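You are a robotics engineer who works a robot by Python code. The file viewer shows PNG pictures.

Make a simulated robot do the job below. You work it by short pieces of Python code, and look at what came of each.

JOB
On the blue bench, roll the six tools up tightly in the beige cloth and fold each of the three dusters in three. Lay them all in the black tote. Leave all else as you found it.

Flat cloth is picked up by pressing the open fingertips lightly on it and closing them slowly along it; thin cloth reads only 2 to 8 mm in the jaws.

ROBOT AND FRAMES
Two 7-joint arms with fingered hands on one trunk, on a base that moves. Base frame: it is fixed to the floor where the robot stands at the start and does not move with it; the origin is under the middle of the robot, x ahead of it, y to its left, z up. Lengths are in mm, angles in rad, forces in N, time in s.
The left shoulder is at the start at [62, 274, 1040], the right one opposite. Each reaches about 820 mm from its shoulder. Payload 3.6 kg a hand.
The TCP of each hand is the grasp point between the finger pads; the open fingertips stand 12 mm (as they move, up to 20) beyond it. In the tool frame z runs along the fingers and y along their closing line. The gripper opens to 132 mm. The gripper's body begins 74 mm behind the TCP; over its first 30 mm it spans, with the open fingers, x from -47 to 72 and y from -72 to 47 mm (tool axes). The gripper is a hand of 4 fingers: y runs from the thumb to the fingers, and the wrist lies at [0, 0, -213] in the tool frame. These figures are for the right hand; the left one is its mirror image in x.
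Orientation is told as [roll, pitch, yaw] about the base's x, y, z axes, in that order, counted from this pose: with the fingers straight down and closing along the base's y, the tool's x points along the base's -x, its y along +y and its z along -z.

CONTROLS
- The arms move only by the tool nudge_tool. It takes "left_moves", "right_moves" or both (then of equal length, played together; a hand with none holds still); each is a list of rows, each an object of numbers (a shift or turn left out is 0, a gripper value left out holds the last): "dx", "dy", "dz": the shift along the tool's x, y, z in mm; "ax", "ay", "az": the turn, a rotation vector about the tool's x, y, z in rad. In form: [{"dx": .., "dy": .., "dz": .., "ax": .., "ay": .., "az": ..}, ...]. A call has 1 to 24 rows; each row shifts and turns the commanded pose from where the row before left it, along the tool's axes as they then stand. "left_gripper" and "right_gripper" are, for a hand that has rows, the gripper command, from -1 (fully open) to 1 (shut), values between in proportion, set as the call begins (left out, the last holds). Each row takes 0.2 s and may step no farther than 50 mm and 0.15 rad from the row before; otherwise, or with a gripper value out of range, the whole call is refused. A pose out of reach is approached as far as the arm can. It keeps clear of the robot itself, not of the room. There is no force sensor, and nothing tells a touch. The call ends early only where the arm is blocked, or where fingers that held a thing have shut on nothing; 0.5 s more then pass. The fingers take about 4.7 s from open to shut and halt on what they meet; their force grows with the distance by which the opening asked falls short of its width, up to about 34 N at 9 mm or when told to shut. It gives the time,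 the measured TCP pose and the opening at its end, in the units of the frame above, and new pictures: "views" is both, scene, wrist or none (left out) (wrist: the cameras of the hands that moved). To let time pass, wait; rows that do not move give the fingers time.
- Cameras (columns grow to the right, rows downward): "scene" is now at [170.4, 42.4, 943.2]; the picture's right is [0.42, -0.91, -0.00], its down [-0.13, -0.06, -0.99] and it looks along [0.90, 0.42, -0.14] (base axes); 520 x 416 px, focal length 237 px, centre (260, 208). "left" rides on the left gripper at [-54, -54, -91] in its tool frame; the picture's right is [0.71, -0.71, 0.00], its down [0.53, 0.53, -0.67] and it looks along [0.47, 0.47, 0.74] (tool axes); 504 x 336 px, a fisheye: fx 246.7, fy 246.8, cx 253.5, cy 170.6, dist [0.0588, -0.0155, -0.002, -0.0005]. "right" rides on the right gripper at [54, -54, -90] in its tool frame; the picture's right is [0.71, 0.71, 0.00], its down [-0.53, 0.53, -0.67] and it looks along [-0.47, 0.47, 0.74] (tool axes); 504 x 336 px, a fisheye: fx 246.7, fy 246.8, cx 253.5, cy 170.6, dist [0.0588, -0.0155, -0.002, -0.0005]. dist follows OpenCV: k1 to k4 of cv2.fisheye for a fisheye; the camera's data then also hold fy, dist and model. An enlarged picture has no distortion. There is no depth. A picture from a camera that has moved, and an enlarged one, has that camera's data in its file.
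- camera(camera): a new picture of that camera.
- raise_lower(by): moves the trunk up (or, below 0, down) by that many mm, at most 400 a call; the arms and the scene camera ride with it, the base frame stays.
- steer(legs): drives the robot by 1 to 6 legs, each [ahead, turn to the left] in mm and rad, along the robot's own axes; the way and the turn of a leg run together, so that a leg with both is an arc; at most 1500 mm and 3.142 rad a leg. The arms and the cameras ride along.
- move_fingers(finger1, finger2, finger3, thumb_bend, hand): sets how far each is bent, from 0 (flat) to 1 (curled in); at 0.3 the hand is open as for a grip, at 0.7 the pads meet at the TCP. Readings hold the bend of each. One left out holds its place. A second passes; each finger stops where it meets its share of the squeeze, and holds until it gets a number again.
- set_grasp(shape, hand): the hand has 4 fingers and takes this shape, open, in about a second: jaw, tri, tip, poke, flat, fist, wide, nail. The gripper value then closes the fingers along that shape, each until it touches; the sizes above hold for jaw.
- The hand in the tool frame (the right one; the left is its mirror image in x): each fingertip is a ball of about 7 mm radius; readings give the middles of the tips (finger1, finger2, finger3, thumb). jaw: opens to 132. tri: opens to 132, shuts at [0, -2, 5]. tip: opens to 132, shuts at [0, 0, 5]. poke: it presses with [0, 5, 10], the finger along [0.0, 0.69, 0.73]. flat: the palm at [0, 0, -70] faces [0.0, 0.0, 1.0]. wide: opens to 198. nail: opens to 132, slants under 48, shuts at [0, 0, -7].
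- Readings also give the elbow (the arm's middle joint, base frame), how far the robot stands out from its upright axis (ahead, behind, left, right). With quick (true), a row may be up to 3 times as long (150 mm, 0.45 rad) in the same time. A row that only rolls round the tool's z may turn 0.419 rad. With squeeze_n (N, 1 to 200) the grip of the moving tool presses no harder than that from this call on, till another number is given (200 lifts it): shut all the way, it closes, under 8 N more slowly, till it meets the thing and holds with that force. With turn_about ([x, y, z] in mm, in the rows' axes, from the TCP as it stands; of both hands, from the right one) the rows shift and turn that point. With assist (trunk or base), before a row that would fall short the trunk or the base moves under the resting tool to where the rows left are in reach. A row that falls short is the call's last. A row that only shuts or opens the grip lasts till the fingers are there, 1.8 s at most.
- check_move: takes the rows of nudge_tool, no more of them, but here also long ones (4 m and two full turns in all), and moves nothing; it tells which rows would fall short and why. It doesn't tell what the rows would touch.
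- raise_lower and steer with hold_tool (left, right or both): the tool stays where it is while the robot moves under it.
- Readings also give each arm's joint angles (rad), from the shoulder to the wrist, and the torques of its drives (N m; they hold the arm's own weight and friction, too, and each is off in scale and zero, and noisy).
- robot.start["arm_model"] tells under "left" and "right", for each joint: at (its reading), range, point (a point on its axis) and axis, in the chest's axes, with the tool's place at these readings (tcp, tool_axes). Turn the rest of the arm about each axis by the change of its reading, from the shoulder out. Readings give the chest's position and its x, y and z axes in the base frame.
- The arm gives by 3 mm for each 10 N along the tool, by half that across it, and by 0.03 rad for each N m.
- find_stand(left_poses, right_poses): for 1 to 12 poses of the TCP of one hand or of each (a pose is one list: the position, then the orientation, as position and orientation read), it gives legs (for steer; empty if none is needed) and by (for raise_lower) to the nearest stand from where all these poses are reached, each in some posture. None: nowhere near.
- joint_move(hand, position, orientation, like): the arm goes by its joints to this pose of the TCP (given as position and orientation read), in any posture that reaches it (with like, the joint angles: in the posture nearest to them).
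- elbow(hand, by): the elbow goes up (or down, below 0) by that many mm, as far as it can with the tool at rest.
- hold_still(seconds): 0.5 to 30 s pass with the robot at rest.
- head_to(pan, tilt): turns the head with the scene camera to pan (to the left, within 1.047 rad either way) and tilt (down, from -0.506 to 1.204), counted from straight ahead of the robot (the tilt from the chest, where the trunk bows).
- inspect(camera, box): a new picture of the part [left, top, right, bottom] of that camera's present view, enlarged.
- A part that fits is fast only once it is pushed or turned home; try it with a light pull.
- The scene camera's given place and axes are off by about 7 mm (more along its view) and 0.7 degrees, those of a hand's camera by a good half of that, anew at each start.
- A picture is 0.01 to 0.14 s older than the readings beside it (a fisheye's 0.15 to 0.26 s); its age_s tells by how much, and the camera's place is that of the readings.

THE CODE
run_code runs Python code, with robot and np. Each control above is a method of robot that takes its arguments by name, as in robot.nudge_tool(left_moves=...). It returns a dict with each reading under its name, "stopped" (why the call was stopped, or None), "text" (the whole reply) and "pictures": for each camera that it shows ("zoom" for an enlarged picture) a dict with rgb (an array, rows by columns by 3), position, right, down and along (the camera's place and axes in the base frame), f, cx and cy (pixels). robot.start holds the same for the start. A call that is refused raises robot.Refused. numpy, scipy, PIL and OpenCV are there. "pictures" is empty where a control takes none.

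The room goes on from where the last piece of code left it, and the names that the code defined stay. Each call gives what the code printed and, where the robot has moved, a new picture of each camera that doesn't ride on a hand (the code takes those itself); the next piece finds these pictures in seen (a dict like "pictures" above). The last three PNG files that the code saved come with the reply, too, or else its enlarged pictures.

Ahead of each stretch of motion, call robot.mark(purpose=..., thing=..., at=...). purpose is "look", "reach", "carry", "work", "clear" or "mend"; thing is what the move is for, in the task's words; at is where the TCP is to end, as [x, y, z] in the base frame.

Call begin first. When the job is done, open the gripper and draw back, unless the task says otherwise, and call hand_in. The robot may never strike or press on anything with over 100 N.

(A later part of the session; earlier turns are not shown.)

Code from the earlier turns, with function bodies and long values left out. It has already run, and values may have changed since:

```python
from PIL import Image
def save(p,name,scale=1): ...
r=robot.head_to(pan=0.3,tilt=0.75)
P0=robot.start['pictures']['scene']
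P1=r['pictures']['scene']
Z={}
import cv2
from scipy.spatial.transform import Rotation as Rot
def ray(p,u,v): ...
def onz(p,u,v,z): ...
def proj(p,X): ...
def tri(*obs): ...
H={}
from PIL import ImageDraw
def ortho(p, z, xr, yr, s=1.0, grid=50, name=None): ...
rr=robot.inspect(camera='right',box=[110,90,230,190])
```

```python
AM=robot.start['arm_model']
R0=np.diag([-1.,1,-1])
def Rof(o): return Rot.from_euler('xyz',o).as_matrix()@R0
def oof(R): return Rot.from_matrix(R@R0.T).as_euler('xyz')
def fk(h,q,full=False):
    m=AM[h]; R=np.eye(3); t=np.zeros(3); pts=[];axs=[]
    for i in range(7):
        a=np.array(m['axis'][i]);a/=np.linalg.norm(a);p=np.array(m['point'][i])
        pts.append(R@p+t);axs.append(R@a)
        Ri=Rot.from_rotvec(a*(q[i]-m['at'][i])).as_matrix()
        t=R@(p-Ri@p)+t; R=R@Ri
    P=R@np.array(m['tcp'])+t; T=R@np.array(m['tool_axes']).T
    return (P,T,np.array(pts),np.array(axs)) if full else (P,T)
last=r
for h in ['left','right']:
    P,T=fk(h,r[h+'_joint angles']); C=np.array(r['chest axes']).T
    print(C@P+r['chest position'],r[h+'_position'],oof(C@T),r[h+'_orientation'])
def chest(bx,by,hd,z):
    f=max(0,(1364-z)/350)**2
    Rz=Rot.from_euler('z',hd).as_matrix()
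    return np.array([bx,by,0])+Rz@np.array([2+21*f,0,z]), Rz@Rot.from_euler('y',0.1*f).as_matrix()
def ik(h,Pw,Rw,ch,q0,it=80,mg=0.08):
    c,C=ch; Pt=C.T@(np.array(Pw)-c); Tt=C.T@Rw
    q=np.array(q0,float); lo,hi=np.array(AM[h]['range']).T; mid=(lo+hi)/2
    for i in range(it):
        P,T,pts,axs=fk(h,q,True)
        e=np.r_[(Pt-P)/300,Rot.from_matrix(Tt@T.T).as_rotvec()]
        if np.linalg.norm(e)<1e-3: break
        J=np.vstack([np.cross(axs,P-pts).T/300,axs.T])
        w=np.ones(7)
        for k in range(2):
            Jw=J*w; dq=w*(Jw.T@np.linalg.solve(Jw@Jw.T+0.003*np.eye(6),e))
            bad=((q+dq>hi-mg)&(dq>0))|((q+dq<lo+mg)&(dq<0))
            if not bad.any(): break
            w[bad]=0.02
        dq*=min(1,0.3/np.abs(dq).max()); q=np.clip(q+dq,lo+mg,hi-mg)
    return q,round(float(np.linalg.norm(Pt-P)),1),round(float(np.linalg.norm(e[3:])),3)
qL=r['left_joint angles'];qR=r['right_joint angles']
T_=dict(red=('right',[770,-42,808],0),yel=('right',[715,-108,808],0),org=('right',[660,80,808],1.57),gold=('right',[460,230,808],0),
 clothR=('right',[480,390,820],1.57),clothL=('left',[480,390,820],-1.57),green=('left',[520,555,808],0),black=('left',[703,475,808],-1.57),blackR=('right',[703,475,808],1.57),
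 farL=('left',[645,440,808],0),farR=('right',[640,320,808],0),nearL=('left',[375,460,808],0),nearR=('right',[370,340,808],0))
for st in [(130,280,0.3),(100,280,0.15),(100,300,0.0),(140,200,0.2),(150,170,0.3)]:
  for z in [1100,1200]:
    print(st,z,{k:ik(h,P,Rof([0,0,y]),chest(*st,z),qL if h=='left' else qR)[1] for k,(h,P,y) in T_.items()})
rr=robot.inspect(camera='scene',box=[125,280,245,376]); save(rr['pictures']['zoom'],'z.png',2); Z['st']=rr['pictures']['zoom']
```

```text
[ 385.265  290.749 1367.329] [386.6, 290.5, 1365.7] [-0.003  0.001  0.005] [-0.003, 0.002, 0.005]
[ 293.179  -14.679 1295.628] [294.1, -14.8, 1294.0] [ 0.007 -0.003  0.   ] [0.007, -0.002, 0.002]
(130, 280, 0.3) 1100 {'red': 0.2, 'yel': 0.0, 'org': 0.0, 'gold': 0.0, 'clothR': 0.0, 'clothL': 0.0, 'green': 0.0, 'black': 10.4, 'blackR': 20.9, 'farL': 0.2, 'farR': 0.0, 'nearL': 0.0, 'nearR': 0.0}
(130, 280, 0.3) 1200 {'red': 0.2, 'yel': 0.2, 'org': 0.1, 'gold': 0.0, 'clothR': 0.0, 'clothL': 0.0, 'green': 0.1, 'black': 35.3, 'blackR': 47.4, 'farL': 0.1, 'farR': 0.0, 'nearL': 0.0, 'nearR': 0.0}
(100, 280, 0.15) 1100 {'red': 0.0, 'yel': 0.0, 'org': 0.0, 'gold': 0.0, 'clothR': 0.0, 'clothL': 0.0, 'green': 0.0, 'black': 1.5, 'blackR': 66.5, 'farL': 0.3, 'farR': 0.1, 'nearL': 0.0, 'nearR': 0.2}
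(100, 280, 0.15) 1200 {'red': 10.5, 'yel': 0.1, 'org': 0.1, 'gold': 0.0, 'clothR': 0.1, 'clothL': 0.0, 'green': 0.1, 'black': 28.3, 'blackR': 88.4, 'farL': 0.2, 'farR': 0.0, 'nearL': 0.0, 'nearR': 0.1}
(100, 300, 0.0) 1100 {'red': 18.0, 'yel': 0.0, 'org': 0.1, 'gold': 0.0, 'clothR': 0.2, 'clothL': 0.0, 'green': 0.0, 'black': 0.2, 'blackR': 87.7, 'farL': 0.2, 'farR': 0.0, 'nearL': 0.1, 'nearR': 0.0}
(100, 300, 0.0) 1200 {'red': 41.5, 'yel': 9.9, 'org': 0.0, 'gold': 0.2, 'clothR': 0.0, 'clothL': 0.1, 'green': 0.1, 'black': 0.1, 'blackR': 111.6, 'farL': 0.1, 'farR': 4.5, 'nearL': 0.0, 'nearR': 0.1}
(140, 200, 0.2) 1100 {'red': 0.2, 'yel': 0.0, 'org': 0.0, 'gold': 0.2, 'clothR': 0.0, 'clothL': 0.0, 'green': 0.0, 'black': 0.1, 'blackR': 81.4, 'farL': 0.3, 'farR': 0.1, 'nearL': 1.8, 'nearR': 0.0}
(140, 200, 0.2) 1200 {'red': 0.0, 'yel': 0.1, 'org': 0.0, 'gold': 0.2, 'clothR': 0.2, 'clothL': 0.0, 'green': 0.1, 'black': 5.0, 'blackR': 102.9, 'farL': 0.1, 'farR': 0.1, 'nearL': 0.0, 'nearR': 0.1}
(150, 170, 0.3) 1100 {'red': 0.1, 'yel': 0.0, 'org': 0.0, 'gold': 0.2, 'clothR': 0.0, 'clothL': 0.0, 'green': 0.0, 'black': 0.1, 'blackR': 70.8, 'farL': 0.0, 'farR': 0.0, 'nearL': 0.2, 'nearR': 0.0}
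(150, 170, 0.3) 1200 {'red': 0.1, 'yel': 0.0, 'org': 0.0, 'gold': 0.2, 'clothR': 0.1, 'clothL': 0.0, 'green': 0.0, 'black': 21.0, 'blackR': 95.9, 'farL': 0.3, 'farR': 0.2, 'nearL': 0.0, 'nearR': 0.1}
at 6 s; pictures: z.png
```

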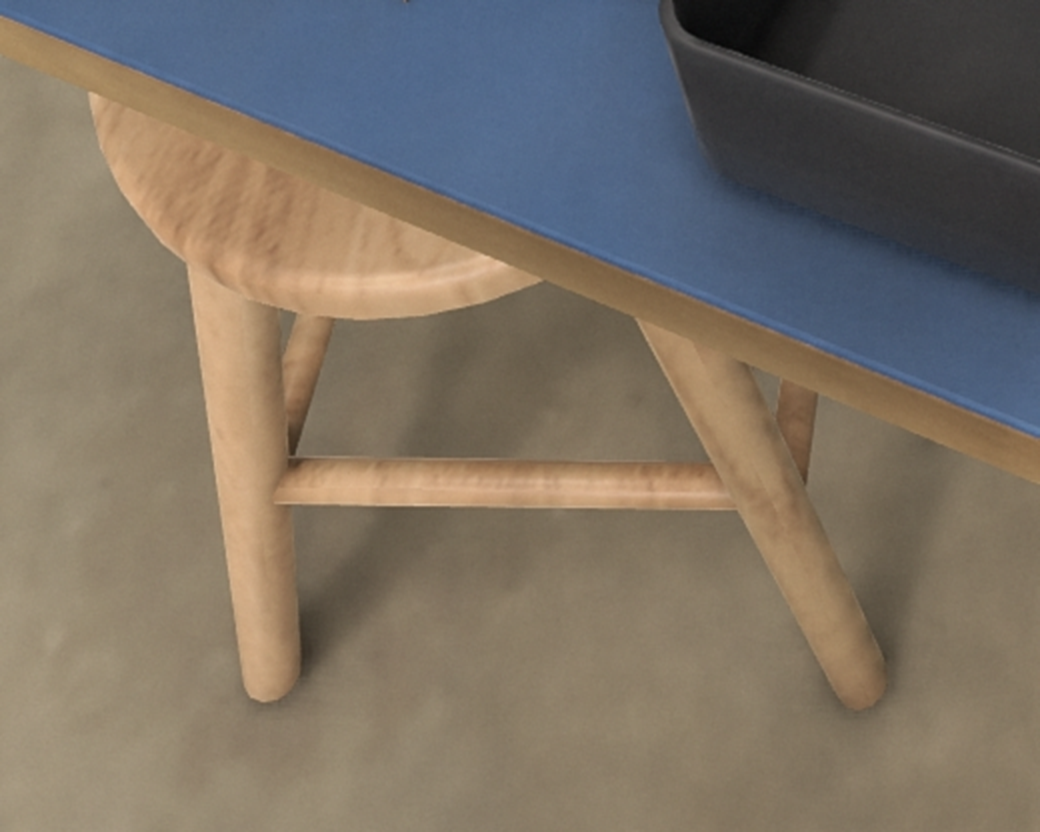

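```python
robot.mark(purpose="reach", thing="the six tools and the beige cloth", at=[380,590,1366])
r=robot.steer(legs=[[0,1.446],[262,0],[0,-1.318]])
print(r['text'])
P2=r['pictures']['scene']
ortho(P2,0,(-100,1200),(-500,1300),0.6,grid=100,name='o3.png')
ortho(P2,800,(250,950),(-250,850),1.2,name='o1.png')
```

```text
time: 15.4
left_position: [367.4, 615.2, 1366.2]
left_orientation: [-0.005, 0.004, 0.162]
left_gripper_width: 132.0
left_shape: jaw
left_bend: [0.3, 0.3, 0.3, 0.3]
left_fingertips: [[-73.0, 0.0, 5.7], [-0.1, 72.9, 5.5], [73.5, -0.5, 4.9], [0.2, -73.4, 5.5]]
left_joint angles: [1.518, 1.276, -0.864, 1.894, -1.178, 1.944, -0.499]
left_joint torques: [9.65, 4.06, 4.5, -1.25, -0.06, -0.07, -0.2]
left_elbow: [182.0, 807.0, 1464.9]
right_position: [323.5, 298.5, 1294.4]
right_orientation: [0.007, -0.002, 0.157]
right_gripper_width: 132.0
right_shape: jaw
right_bend: [0.3, 0.3, 0.3, 0.3]
right_fingertips: [[72.6, 0.7, 5.1], [0.2, 72.3, 5.1], [-71.7, 0.0, 4.8], [-0.5, -72.5, 5.3]]
right_joint angles: [1.703, 0.499, -1.028, 1.967, 1.841, -1.738, 0.288]
right_joint torques: [7.66, 5.16, 5.07, -1.56, 0.06, 0.03, -0.22]
right_elbow: [417.9, 30.0, 1452.2]
trunk travel left (down, up): [-641.0, 34.0]
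robot x, y, heading: [26.8, 266.6, 0.155]
stands out: [470.0, 260.0, 580.0, 360.0]
chest position: [32.0, 267.9, 1364.0]
chest axes: [[0.9879, 0.1549, -0.0016], [-0.1549, 0.9879, 0.0], [0.0016, 0.0003, 1.0]]
head pan, tilt: [0.302, 0.75]
at 15 s; pictures: scene, o3.png, o1.png
```

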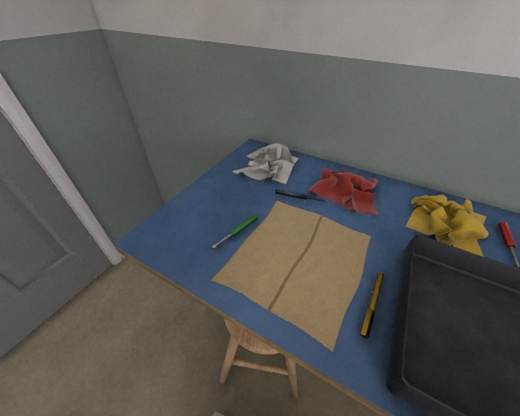

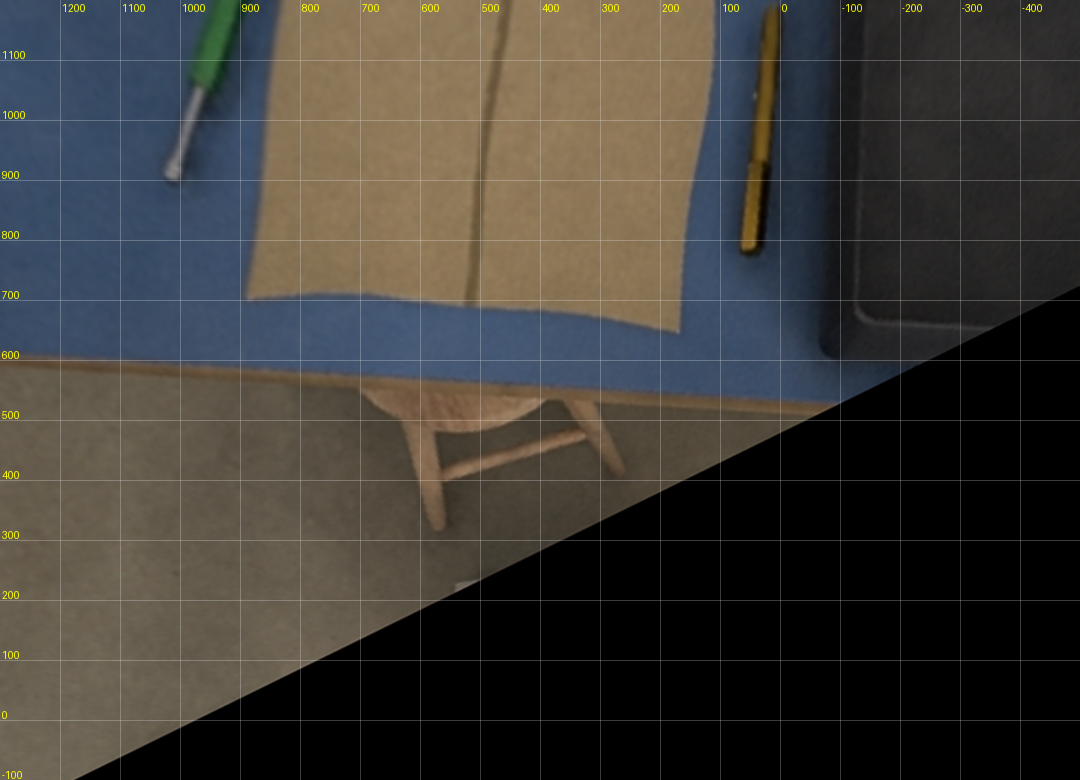

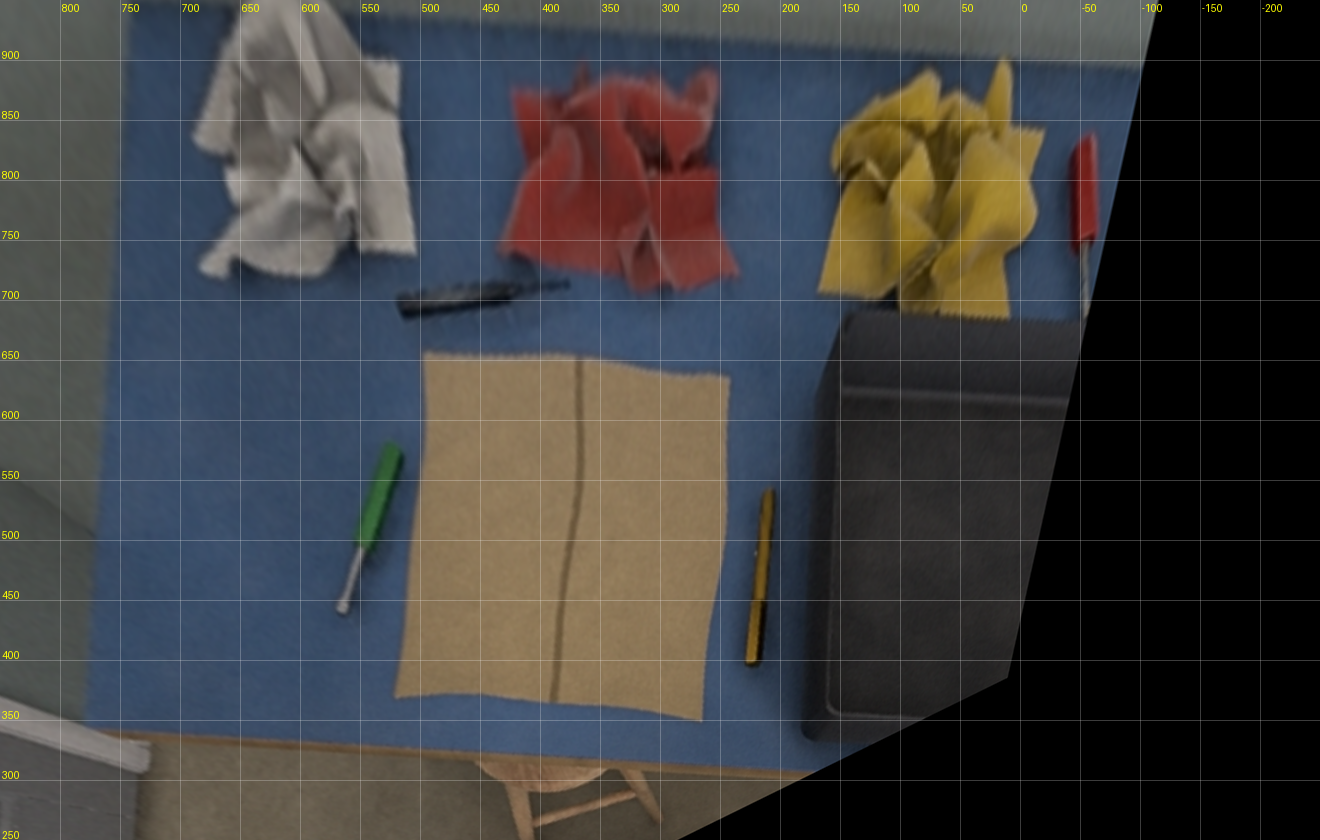

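```python
robot.mark(purpose="reach", thing="the six tools and the beige cloth", at=[466,630,1366])
r=robot.steer(legs=[[100,0]])
print(r['stopped'],r['robot x, y, heading'],r['chest position'],r['chest axes'])
r=robot.head_to(pan=-0.15,tilt=0.9)
P3=r['pictures']['scene']; print({k:v for k,v in P3.items() if k!='rgb'})
ortho(P3,800,(250,950),(-250,850),1.2,name='o1.png')
for c in ['left','right']:
    H[c]=robot.camera(camera=c)['pictures'][c]; save(H[c],c+'.png',2)
```

```text
None [130.9, 278.2, 0.152] [133.4, 281.1, 1364.1] [[0.9877, 0.1564, -0.0032], [-0.1564, 0.9877, 0.0], [0.0031, 0.0005, 1.0]]
{'position': array([ 285.1,  293. , 1227.5]), 'right': array([ 0.007, -1.   ,  0.   ]), 'down': array([-0.785, -0.005, -0.62 ]), 'along': array([ 0.62 ,  0.004, -0.785]), 'f': 236.9, 'cx': 260.0, 'cy': 208.0, 'age_s': 0.024}
at 18 s; pictures: scene, o1.png, left.png, right.png
```

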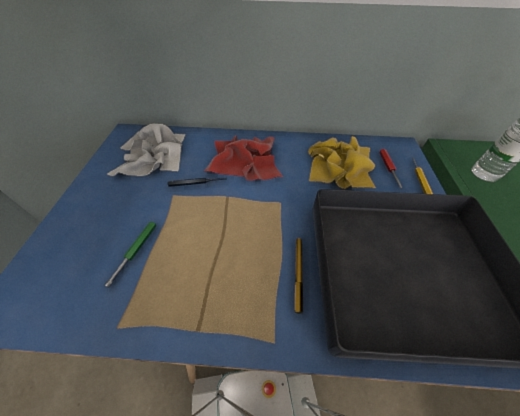

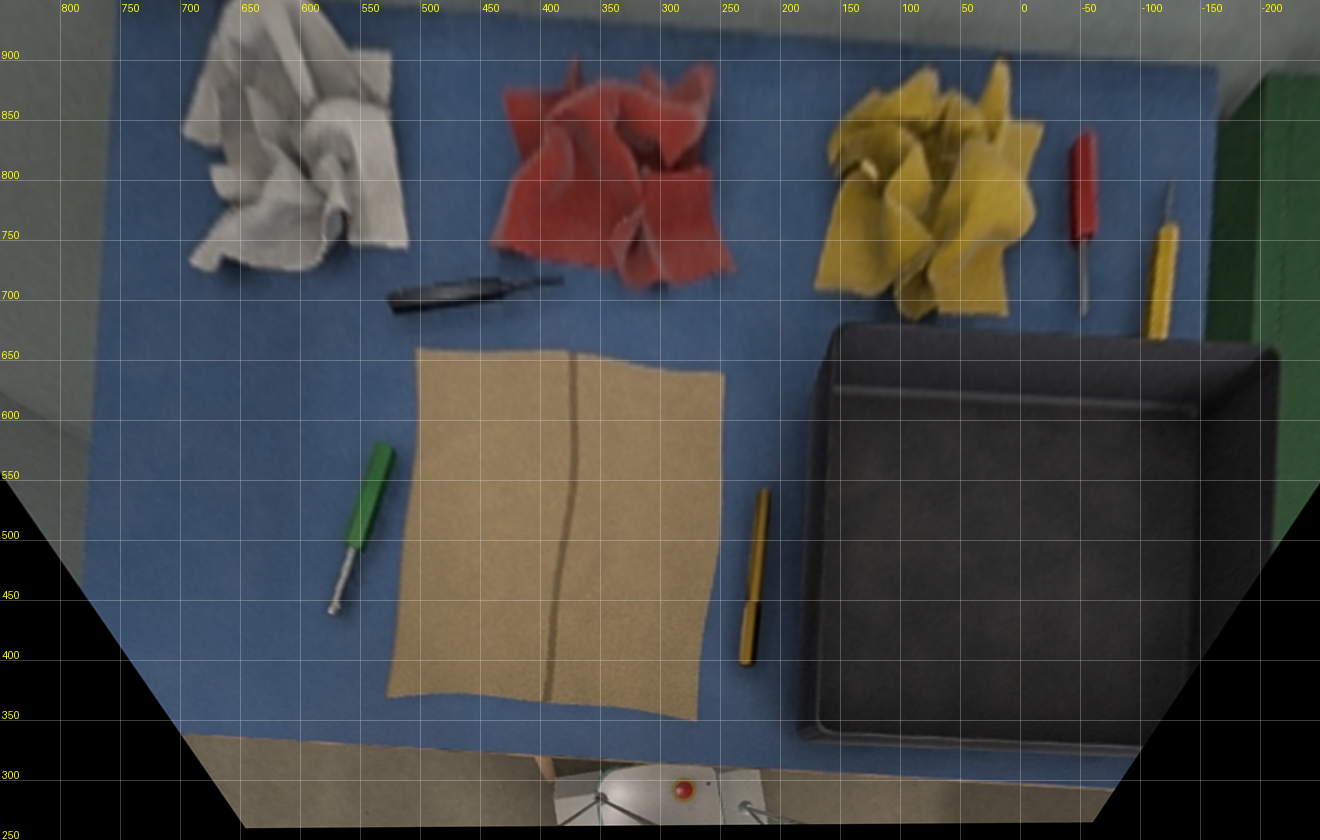

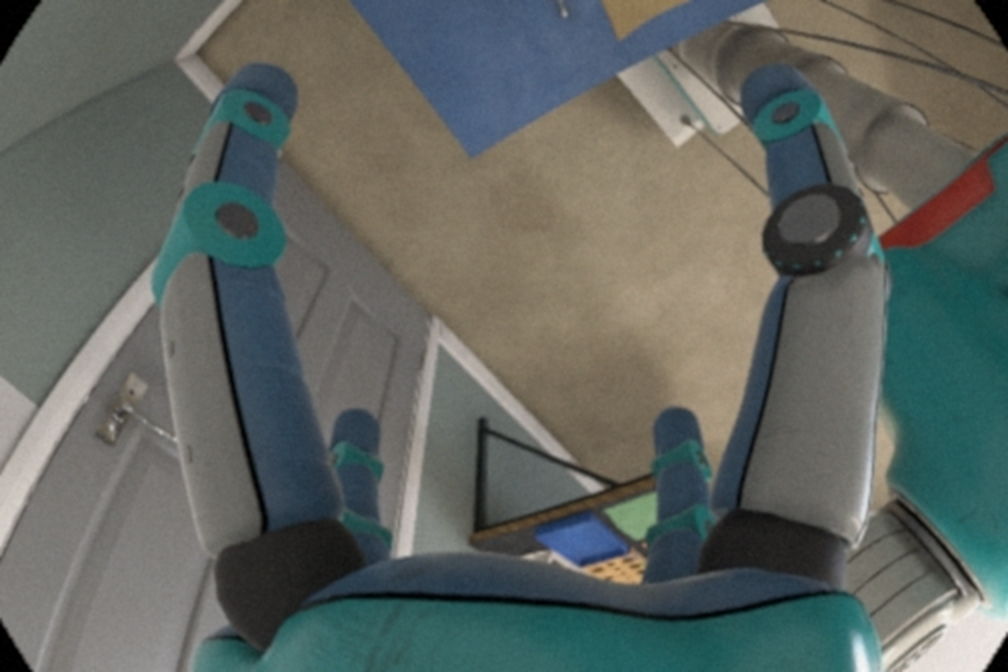

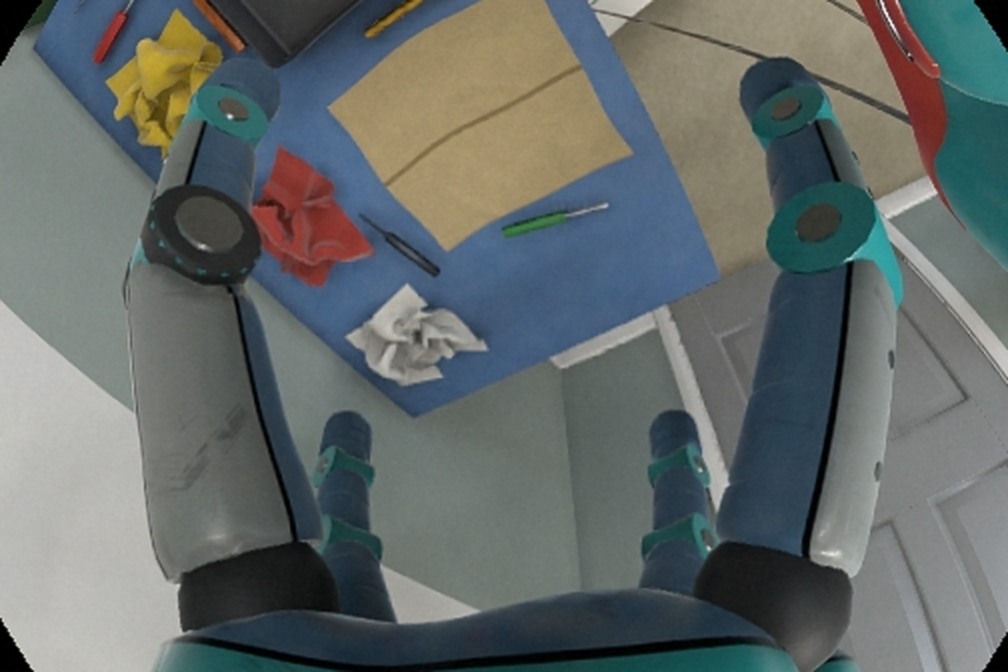

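```python
def zoom(cam,box):
    return robot.inspect(camera=cam,box=[int(round(b)) for b in box])['pictures']['zoom']
def zoom_at(cam,p,pts,pad=6):
    uv=proj(p,np.array(pts,float)); W,Hh=(520,416) if cam=='scene' else (504,336)
    a=np.nanmin(uv,0)-pad;b=np.nanmax(uv,0)+pad
    return zoom(cam,[max(0,a[0]),max(0,a[1]),min(W,b[0]),min(Hh,b[1])])
def zortho(cam,z,xr,yr,s,name,grid=20,p=None):
    if p is None: p=robot.camera(camera=cam)['pictures'][cam]
    pts=[[x,y,z] for x in np.linspace(*xr,5) for y in np.linspace(*yr,5)]
    q=zoom_at(cam,p,pts); ortho(q,z,xr,yr,s,grid=grid,name=name); return q
Z['a']=zortho('scene',808,(420,740),(360,620),3,'o1.png',p=P3)
Z['b']=zortho('scene',808,(620,860),(-160,180),3.5,'o2.png',p=P3)
Z['c']=zortho('right',808,(620,740),(-20,220),4,'o3.png',p=H['right'])
```

```text
at 18 s; pictures: o1.png, o2.png, o3.png
```

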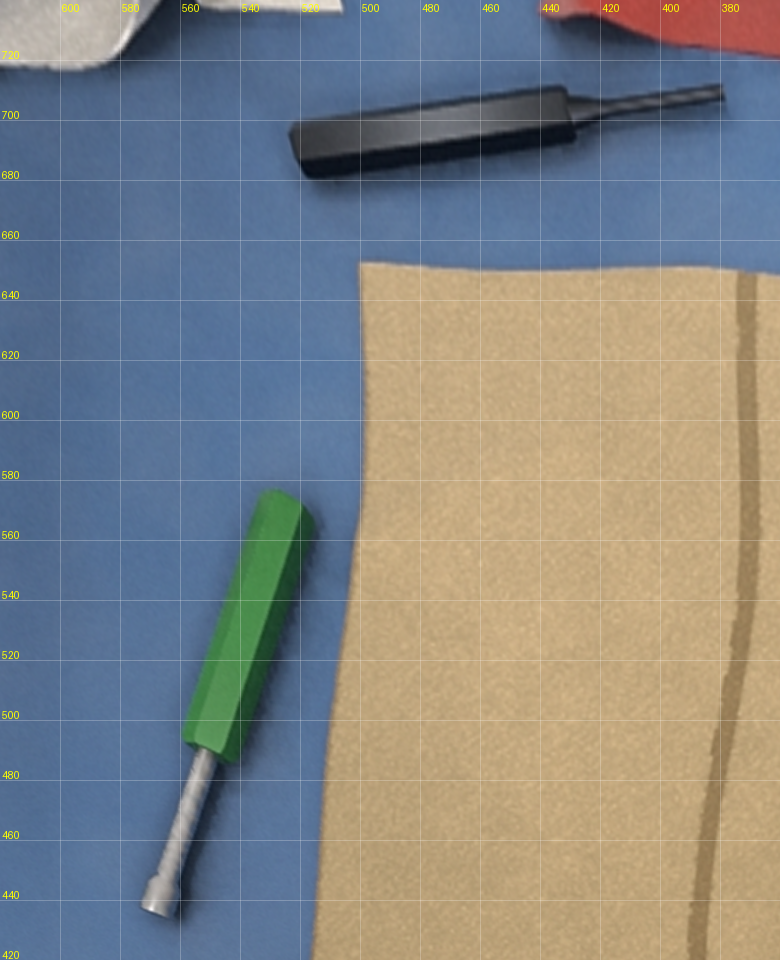

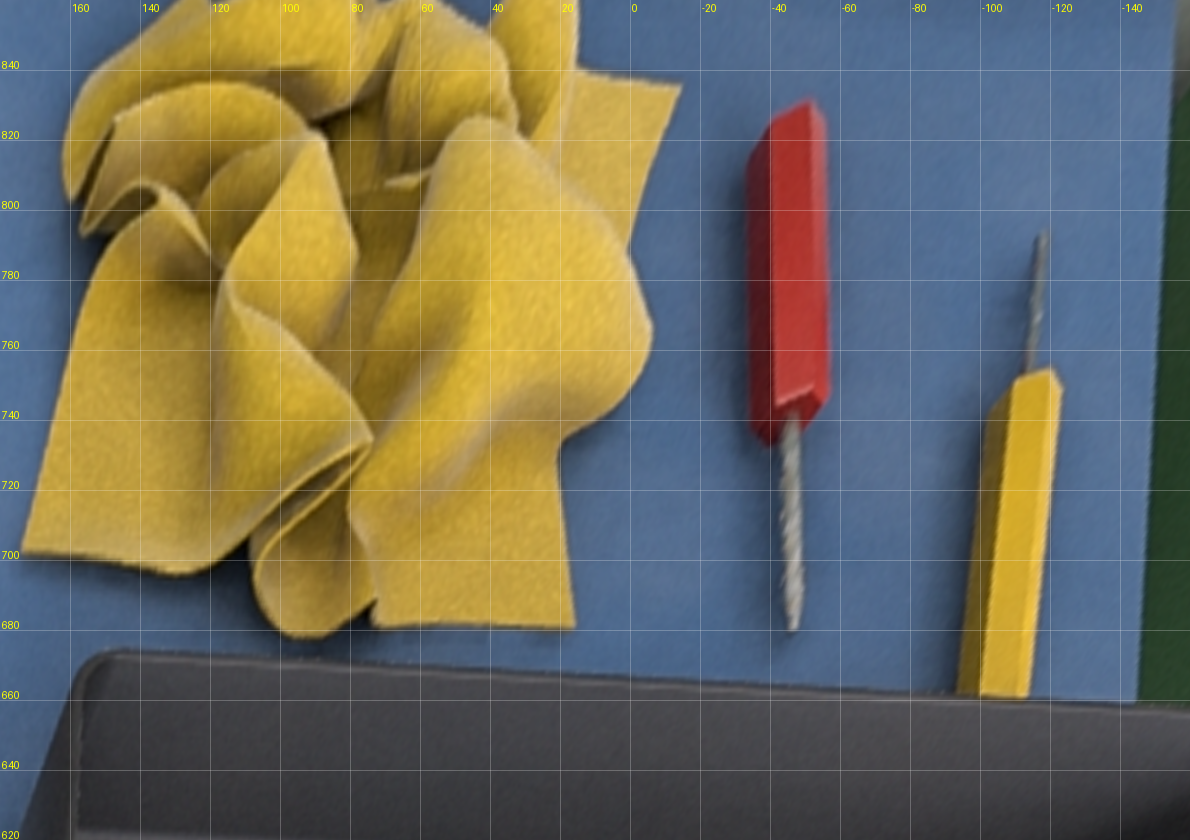

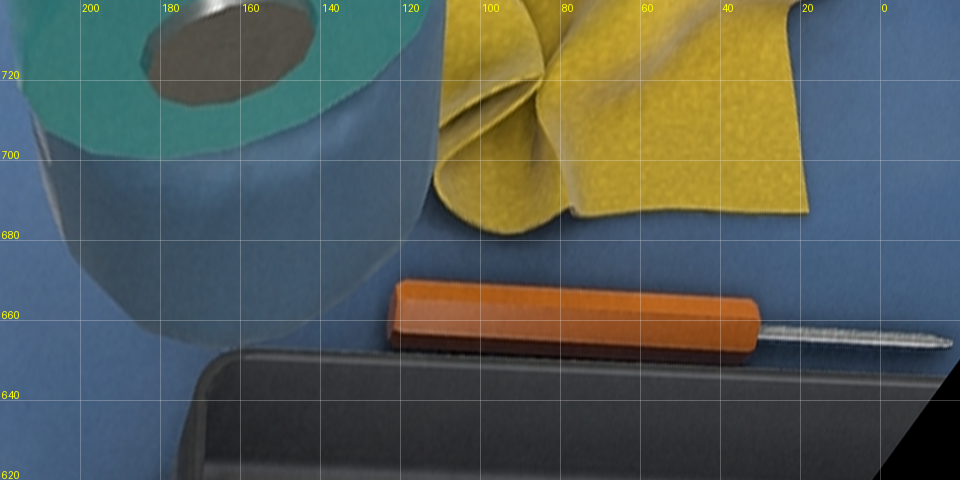

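```python
from scipy.spatial.transform import Slerp
S={}   # latest readings
def upd(r):
    S.update({k:v for k,v in r.items() if k not in('pictures','text')}); return r
upd(r)
CMD={}
def meas(h): return np.array(S[h+'_position'],float),Rof(S[h+'_orientation'])
def sync(*hs):
    for h in (hs or ('left','right')): CMD[h]=meas(h)
sync()
def Rz(a): return Rot.from_euler('z',a).as_matrix()
def ori(yaw,tilt=0,tdir=0):
    # fingers down with given yaw; then fingers tipped by tilt toward horizontal direction tdir
    ax=np.array([np.sin(tdir),-np.cos(tdir),0])
    return Rot.from_rotvec(ax*tilt).as_matrix()@Rz(yaw)@R0
def dense(start,wps,blend=30):
    Ps=[np.array(start[0],float)];Rs=[start[1]]
    for w in wps:
        if isinstance(w,tuple): P,R=w
        else: P,R=w,None
        Ps.append(np.array(P,float));Rs.append(Rs[-1] if R is None else R)
    n=len(Ps); sl=Slerp(np.arange(n),Rot.from_matrix(np.array(Rs)))
    out=[];ts=[]
    L=[np.linalg.norm(Ps[i+1]-Ps[i]) for i in range(n-1)]
    bl=blend if isinstance(blend,(list,tuple)) else [blend]*(n-2)
    b=[0]+[min(bl[i-1],L[i-1]/2,L[i]/2) for i in range(1,n-1)]+[0]
    for i in range(n-1):
        a0=b[i]/L[i] if L[i]>1e-6 else 0; a1=1-b[i+1]/L[i] if L[i]>1e-6 else 1
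        for t in np.linspace(a0,a1,30): out.append(Ps[i]+(Ps[i+1]-Ps[i])*t); ts.append(i+t)
        if i<n-2 and b[i+1]>0:
            A=out[-1];B=Ps[i+1];f=b[i+1]/L[i+1];C=B+(Ps[i+2]-B)*f
            for t in np.linspace(0,1,14)[1:-1]:
                out.append((1-t)**2*A+2*t*(1-t)*B+t*t*C); ts.append((i+a1)*(1-t)+(i+1+f)*t)
    return np.array(out),np.clip(ts,0,n-1),sl
def cost(D,v,w):
    P,ts,sl=D; R=sl(ts)
    d=np.maximum(np.linalg.norm(np.diff(P,axis=0),axis=1)/v,(R[:-1].inv()*R[1:]).magnitude()/w)+1e-9
    return np.r_[0,np.cumsum(d)]
def prof(n):
    u=np.minimum(1,np.minimum((np.arange(n)+1)/2.0,(n-np.arange(n))/2.5)); return np.cumsum(u)
def sample(D,c,n):
    P,ts,sl=D; s=prof(n); s=s/s[-1]*c[-1]
    return [(np.array([np.interp(x,c,P[:,k]) for k in range(3)]),sl(np.interp(x,c,ts)).as_matrix()) for x in s]
def torows(start,poses):
    rows=[];P,R=start
    for Q,T in poses:
        d=R.T@(Q-P);a=Rot.from_matrix(R.T@T).as_rotvec()
        rows.append(dict(dx=float(d[0]),dy=float(d[1]),dz=float(d[2]),ax=float(a[0]),ay=float(a[1]),az=float(a[2])));P,R=Q,T
    return rows
def plan(left=None,right=None,v=45,w=0.135,blend=30,nmin=1):
    W={h:x for h,x in (('left',left),('right',right)) if x is not None}
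    D={h:dense(CMD[h],x,blend) for h,x in W.items()}; C={h:cost(D[h],v,w) for h in W}
    m=max(c[-1] for c in C.values()); n=nmin
    while prof(n)[-1]<m: n+=1
    return {h:sample(D[h],C[h],n) for h in W}
def gcmd(mm): return float(np.clip(1-mm/66.,-1,1))
def show(*hs):
    for h in (hs or ('left','right')):
        P,R=meas(h)
        print(h,P,'err',(P-CMD[h][0]).round(1),'ori',S[h+'_orientation'],'w',S[h+'_gripper_width'],'q',np.round(S[h+'_joint angles'],2))
def play(PL,gl=None,gr=None,quiet=False,**kw):
    n=len(next(iter(PL.values()))); k=int(np.ceil(n/24)); cuts=np.linspace(0,n,k+1).round().astype(int)
    for a,b in zip(cuts[:-1],cuts[1:]):
        args={h+'_moves':torows(CMD[h],PL[h][a:b]) for h in PL}
        if a==0:
            if gl is not None: args['left_gripper']=gcmd(gl)
            if gr is not None: args['right_gripper']=gcmd(gr)
        r=upd(robot.nudge_tool(**args,**kw))
        for h in PL: CMD[h]=PL[h][b-1]
        if r['stopped']:
            print('STOPPED:',r['stopped']); show(*PL); sync(*PL); raise RuntimeError('stopped')
    if not quiet: show(*PL)
    return r
def go(left=None,right=None,gl=None,gr=None,v=45,w=0.135,blend=30,nmin=1,quiet=False,**kw):
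    return play(plan(left,right,v,w,blend,nmin),gl,gr,quiet,**kw)
def chk(left=None,right=None,**k):
    PL=plan(left,right,**k); n=len(next(iter(PL.values())))
    idx=np.unique(np.linspace(0,n-1,min(n,24)).round().astype(int))
    rr=robot.check_move(**{h+'_moves':torows(CMD[h],[PL[h][i] for i in idx]) for h in PL}); print(n,rr['text'])
def grip(gl=None,gr=None,n=1,**kw):
    hs=[h for h,g in (('left',gl),('right',gr)) if g is not None]
    return play({h:[CMD[h]]*n for h in hs},gl,gr,**kw)
def cam(c,name=None,s=2):
    p=robot.camera(camera=c)['pictures'][c]; H[c]=p
    if name: save(p,name,s)
    return p
T_=dict(red=('right',[770,-45,808],0),redH=('right',[770,-45,900],0),yel=('right',[715,-108,808],0),org=('right',[660,80,808],1.57),gold=('right',[460,230,808],0),
 clothR=('right',[540,380,820],1.57),clothL=('left',[540,380,820],-1.57),green=('left',[520,555,808],0),black=('left',[700,465,808],-1.57),
 farL=('left',[645,440,808],0),farR=('right',[640,320,808],0),nearL=('left',[375,460,808],0),nearR=('right',[370,340,808],0))
for z in [1150,1180,1210,1240]:
    print(z,{k:ik(h,P,Rof([0,0,y]),chest(131,281,0.156,z),qL if h=='left' else qR)[1] for k,(h,P,y) in T_.items()})
```

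```text
1150 {'red': 0.1, 'redH': 0.2, 'yel': 0.0, 'org': 0.2, 'gold': 0.2, 'clothR': 0.2, 'clothL': 0.1, 'green': 0.0, 'black': 0.2, 'farL': 0.2, 'farR': 0.0, 'nearL': 0.2, 'nearR': 0.0}
1180 {'red': 0.0, 'redH': 0.0, 'yel': 0.0, 'org': 0.0, 'gold': 0.0, 'clothR': 0.0, 'clothL': 0.0, 'green': 0.0, 'black': 0.2, 'farL': 0.1, 'farR': 0.2, 'nearL': 0.1, 'nearR': 0.1}
1210 {'red': 0.1, 'redH': 0.0, 'yel': 0.1, 'org': 0.0, 'gold': 0.0, 'clothR': 0.0, 'clothL': 0.0, 'green': 0.2, 'black': 6.5, 'farL': 0.0, 'farR': 0.0, 'nearL': 0.1, 'nearR': 0.0}
1240 {'red': 0.2, 'redH': 0.1, 'yel': 0.0, 'org': 0.0, 'gold': 0.1, 'clothR': 0.1, 'clothL': 0.1, 'green': 0.0, 'black': 15.4, 'farL': 0.2, 'farR': 0.2, 'nearL': 0.2, 'nearR': 0.0}
at 18 s; pictures: none, as the robot has not moved
```

```python
robot.mark(purpose="reach", thing="green tool", at=[520,541,880])
r=upd(robot.raise_lower(by=-180)); sync(); print(r['chest position'],r['chest axes']); show()
A0=cam('left')
tgt=[([520,541,880],ori(0.485))]
chk(left=tgt)
go(left=tgt,gl=50)
print(S['left_fingertips'],S['left_bend'],S['left_elbow'])
A1=cam('left','left.png')
p=cam('scene'); save(zoom_at('scene',p,[[520,541,790],[520,641,1000],[520,441,1000],[450,641,790]]),'z.png',2)
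```

```text
[134.3, 281.2, 1182.1] [[0.9875, 0.1564, -0.0191], [-0.1564, 0.9877, 0.0], [0.0189, 0.003, 0.9998]]
left [ 466.2  628.2 1187.1] err [0. 0. 0.] ori [-0.005, 0.002, 0.162] w 132.0 q [ 1.47  1.24 -0.75  1.9  -1.2   2.01 -0.46]
right [ 422.4  312.1 1114.9] err [0. 0. 0.] ori [0.007, -0.002, 0.157] w 132.0 q [ 1.68  0.47 -0.97  1.97  1.82 -1.8   0.32]
9 every row is in reach
left fingertips at the last pose, as now bent (base frame): [[584.0, 575.0, 876.0], [485.0, 606.0, 876.0], [455.0, 507.0, 876.0], [553.0, 477.0, 876.0]]
left [519.6 541.2 881.1] err [-0.4  0.2  1.1] ori [0.0, 0.003, 0.485] w 50.4 q [ 1.18  0.9  -1.3   1.87 -1.77  1.42 -0.04]
[[-30.7, 0.1, 5.7], [-0.5, 30.4, 4.3], [30.9, -0.2, 5.2], [-0.1, -31.7, 4.9]] [0.55, 0.55, 0.55, 0.55] [353.9, 774.0, 1145.8]
at 24 s; pictures: scene, left.png, z.png
```

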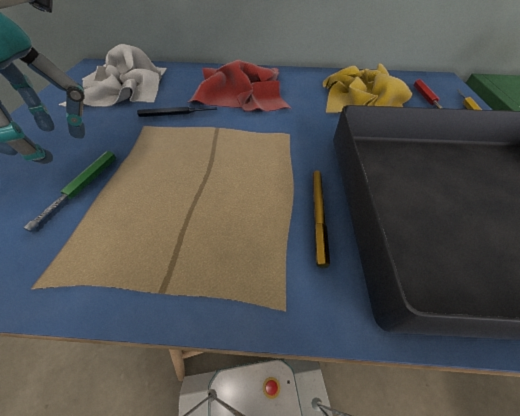

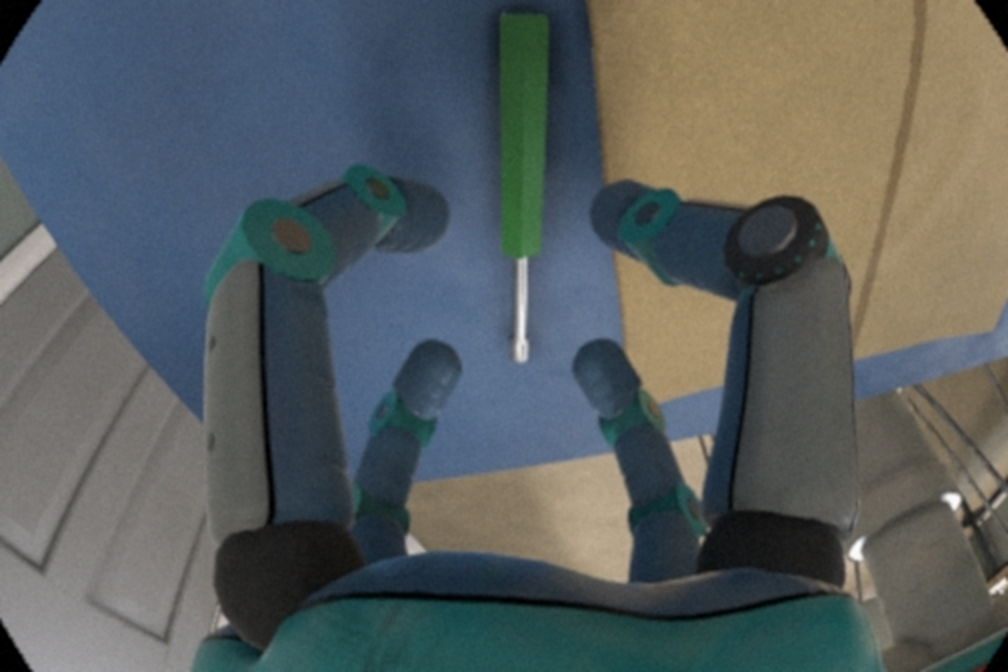

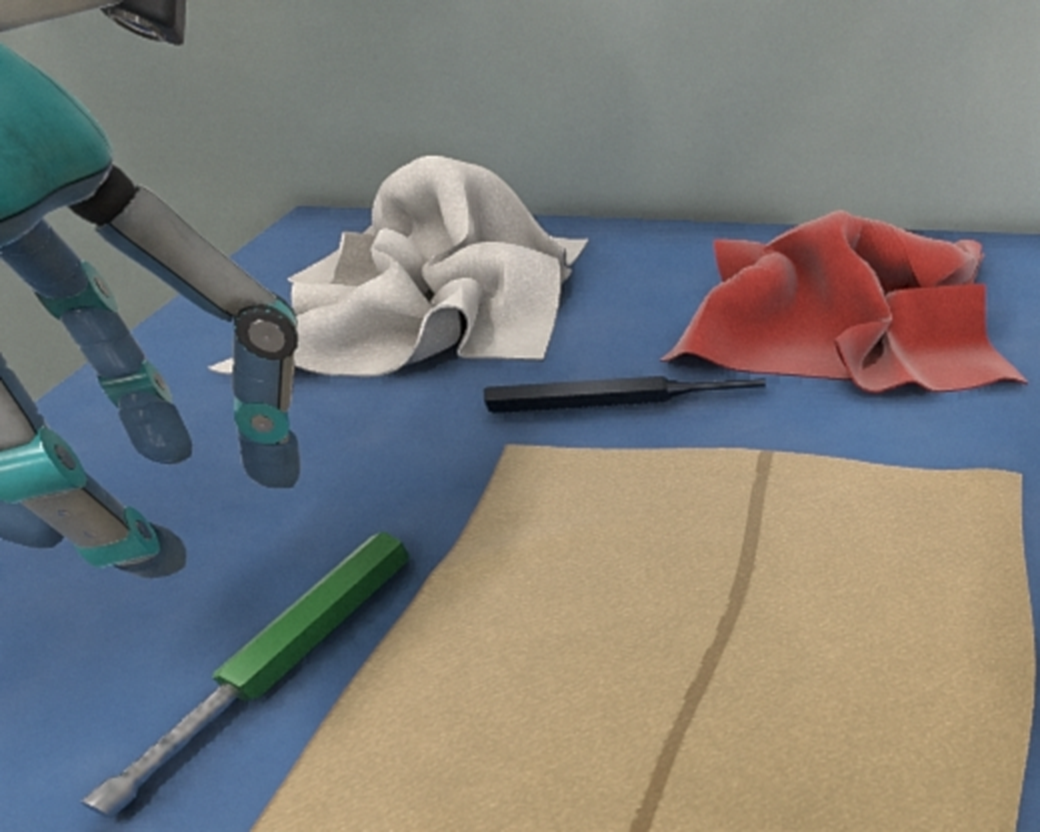

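```python
def tipsW(h):
    P,R=meas(h); return P+np.array(S[h+'_fingertips'])@R.T
def overlay(p,pts,name,s=2,rad=7):
    I=Image.fromarray(p['rgb']).resize((p['rgb'].shape[1]*s,p['rgb'].shape[0]*s),Image.LANCZOS); d=ImageDraw.Draw(I)
    for X in pts:
        u,v=proj(p,X)*s; r_=rad*p['f']/np.linalg.norm(X-p['position'])*s
        if np.isfinite(u): d.ellipse([u-r_,v-r_,u+r_,v+r_],outline=(255,0,0))
    I.save(name)
zl=zoom('left',[160,60,360,230]); overlay(zl,tipsW('left'),'z.png')
print({k:v for k,v in zl.items() if k!='rgb'},zl['rgb'].shape)
P4=p
overlay(zoom_at('scene',p,[[520,541,790],[520,641,1000],[520,441,1000],[450,641,790]]),tipsW('left'),'z2.png')
print(tri((P3,107.5,286),(P4,30,228),(A1,521/2,358/2)))
print(tri((P3,117.5,328),(P4,32,289)), tri((P3,275,343),(P4,286,311)), tri((P3,173,195.5),(P4,144,126)), tri((P3,282,203),(P4,289.5,134)))
ortho(A1,808,(420,620),(440,640),4,grid=20,name='o1.png')
```

```text
{'position': array([591. , 519.1, 971.6]), 'right': array([-0.297, -0.955,  0.004]), 'down': array([-0.708,  0.223,  0.67 ]), 'along': array([-0.641,  0.196, -0.743]), 'f': 557.0, 'cx': 233.6, 'cy': 320.1, 'age_s': 0.205} (504, 504, 3)
(array([437.2, 562.4, 811.8]), [3.0, 2.8, 4.7])
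(array([367.6, 522. , 810.3]), [0.2, 0.2]) (array([347.6, 269.8, 814. ]), [0.6, 0.6]) (array([647.6, 496.4, 813.9]), [1.1, 1.1]) (array([626.1, 246. , 814.2]), [0.4, 0.4])
at 24 s; pictures: z.png, z2.png, o1.png
```

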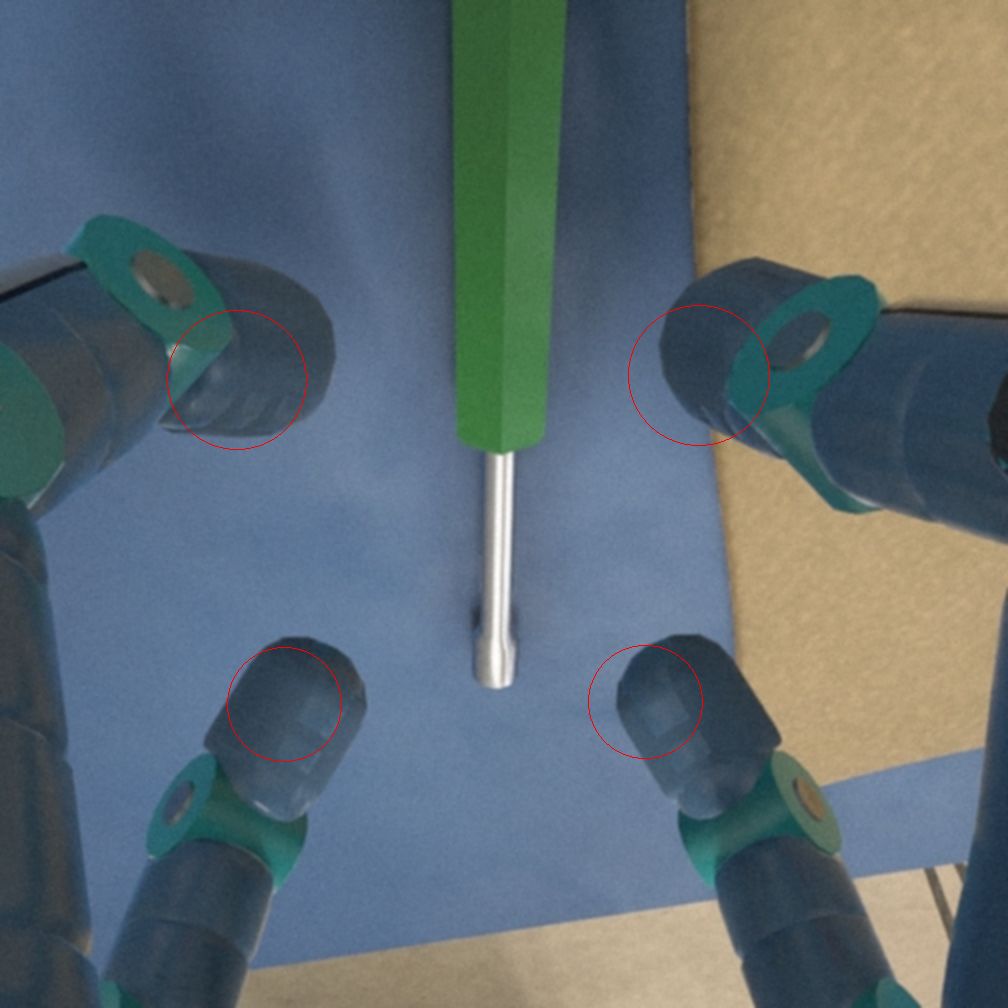

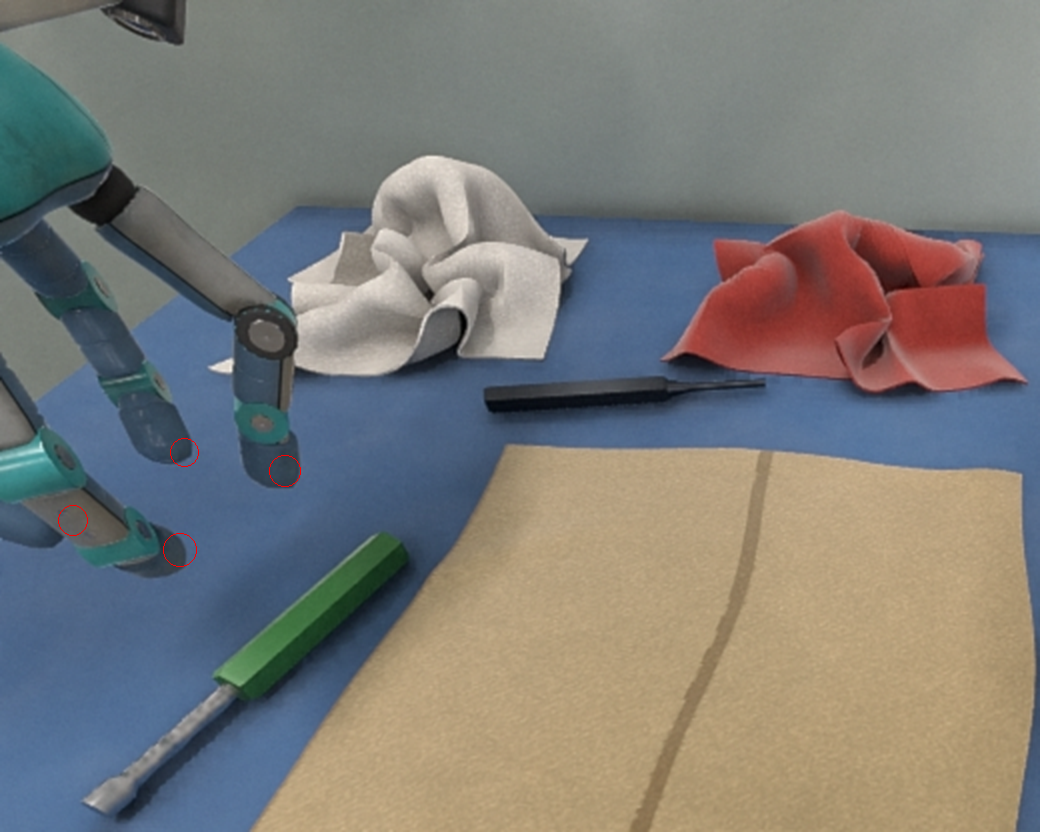

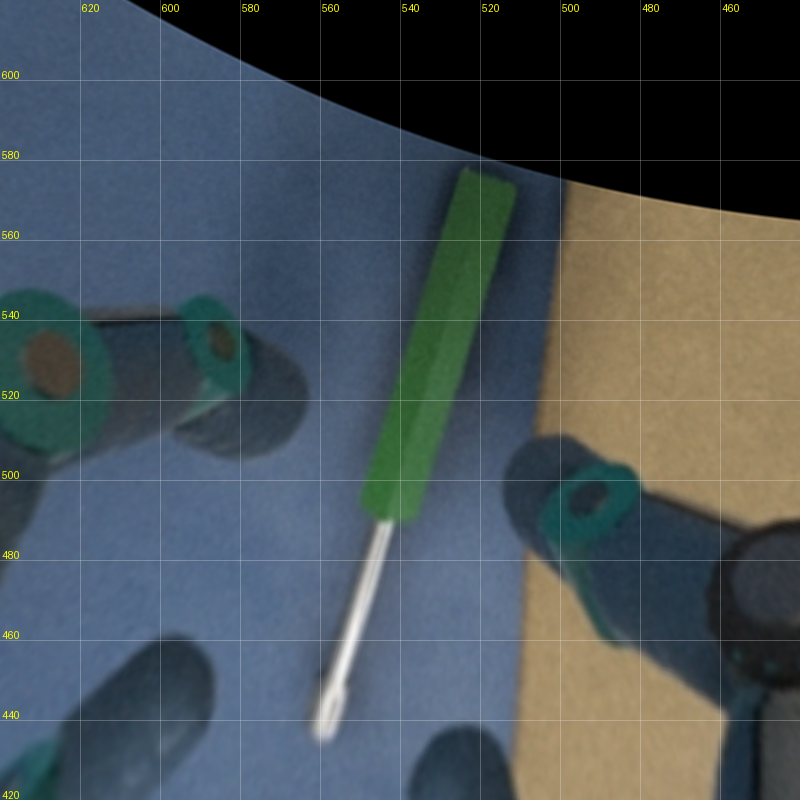

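```python
CO={'left':np.array([-2.9,1.7,0.]),'right':np.zeros(3)}
def fix(p,h):
    if p.get('fixed'): return p
    q=dict(p); c=CO[h]; q['position']=p['position']+c[0]*p['right']+c[1]*p['down']+c[2]*p['along']; q['fixed']=True; return q
ZA=zoom('left',[150,0,486,336])
go(left=[[520,538,842]],v=25)
A2=cam('left','left.png'); ZB=zoom('left',[150,0,486,336])
def planefit(p,q,xr,yr,zs,s=2):
    out=[]
    for z in zs:
        a=np.asarray(ortho(p,z,xr,yr,s,grid=0)).astype(np.float32); b=np.asarray(ortho(q,z,xr,yr,s,grid=0)).astype(np.float32)
        a=a[...,0]-a[...,2]; b=b[...,0]-b[...,2]
        out.append(np.corrcoef(a.ravel(),b.ravel())[0,1])
    return np.array(out)
a=ortho(fix(A1,'left'),805,(300,600),(320,640),2,grid=20); b=ortho(fix(A2,'left'),805,(300,600),(320,640),2,grid=20)
Image.fromarray(np.hstack([a,b])).save('o1.png')
```

```text
left [519.2 538.5 843.4] err [-0.8  0.5  1.4] ori [0.0, 0.003, 0.485] w 50.4 q [ 1.13  0.85 -1.34  1.82 -1.84  1.36 -0.04]
at 25 s; pictures: scene, left.png, o1.png
```

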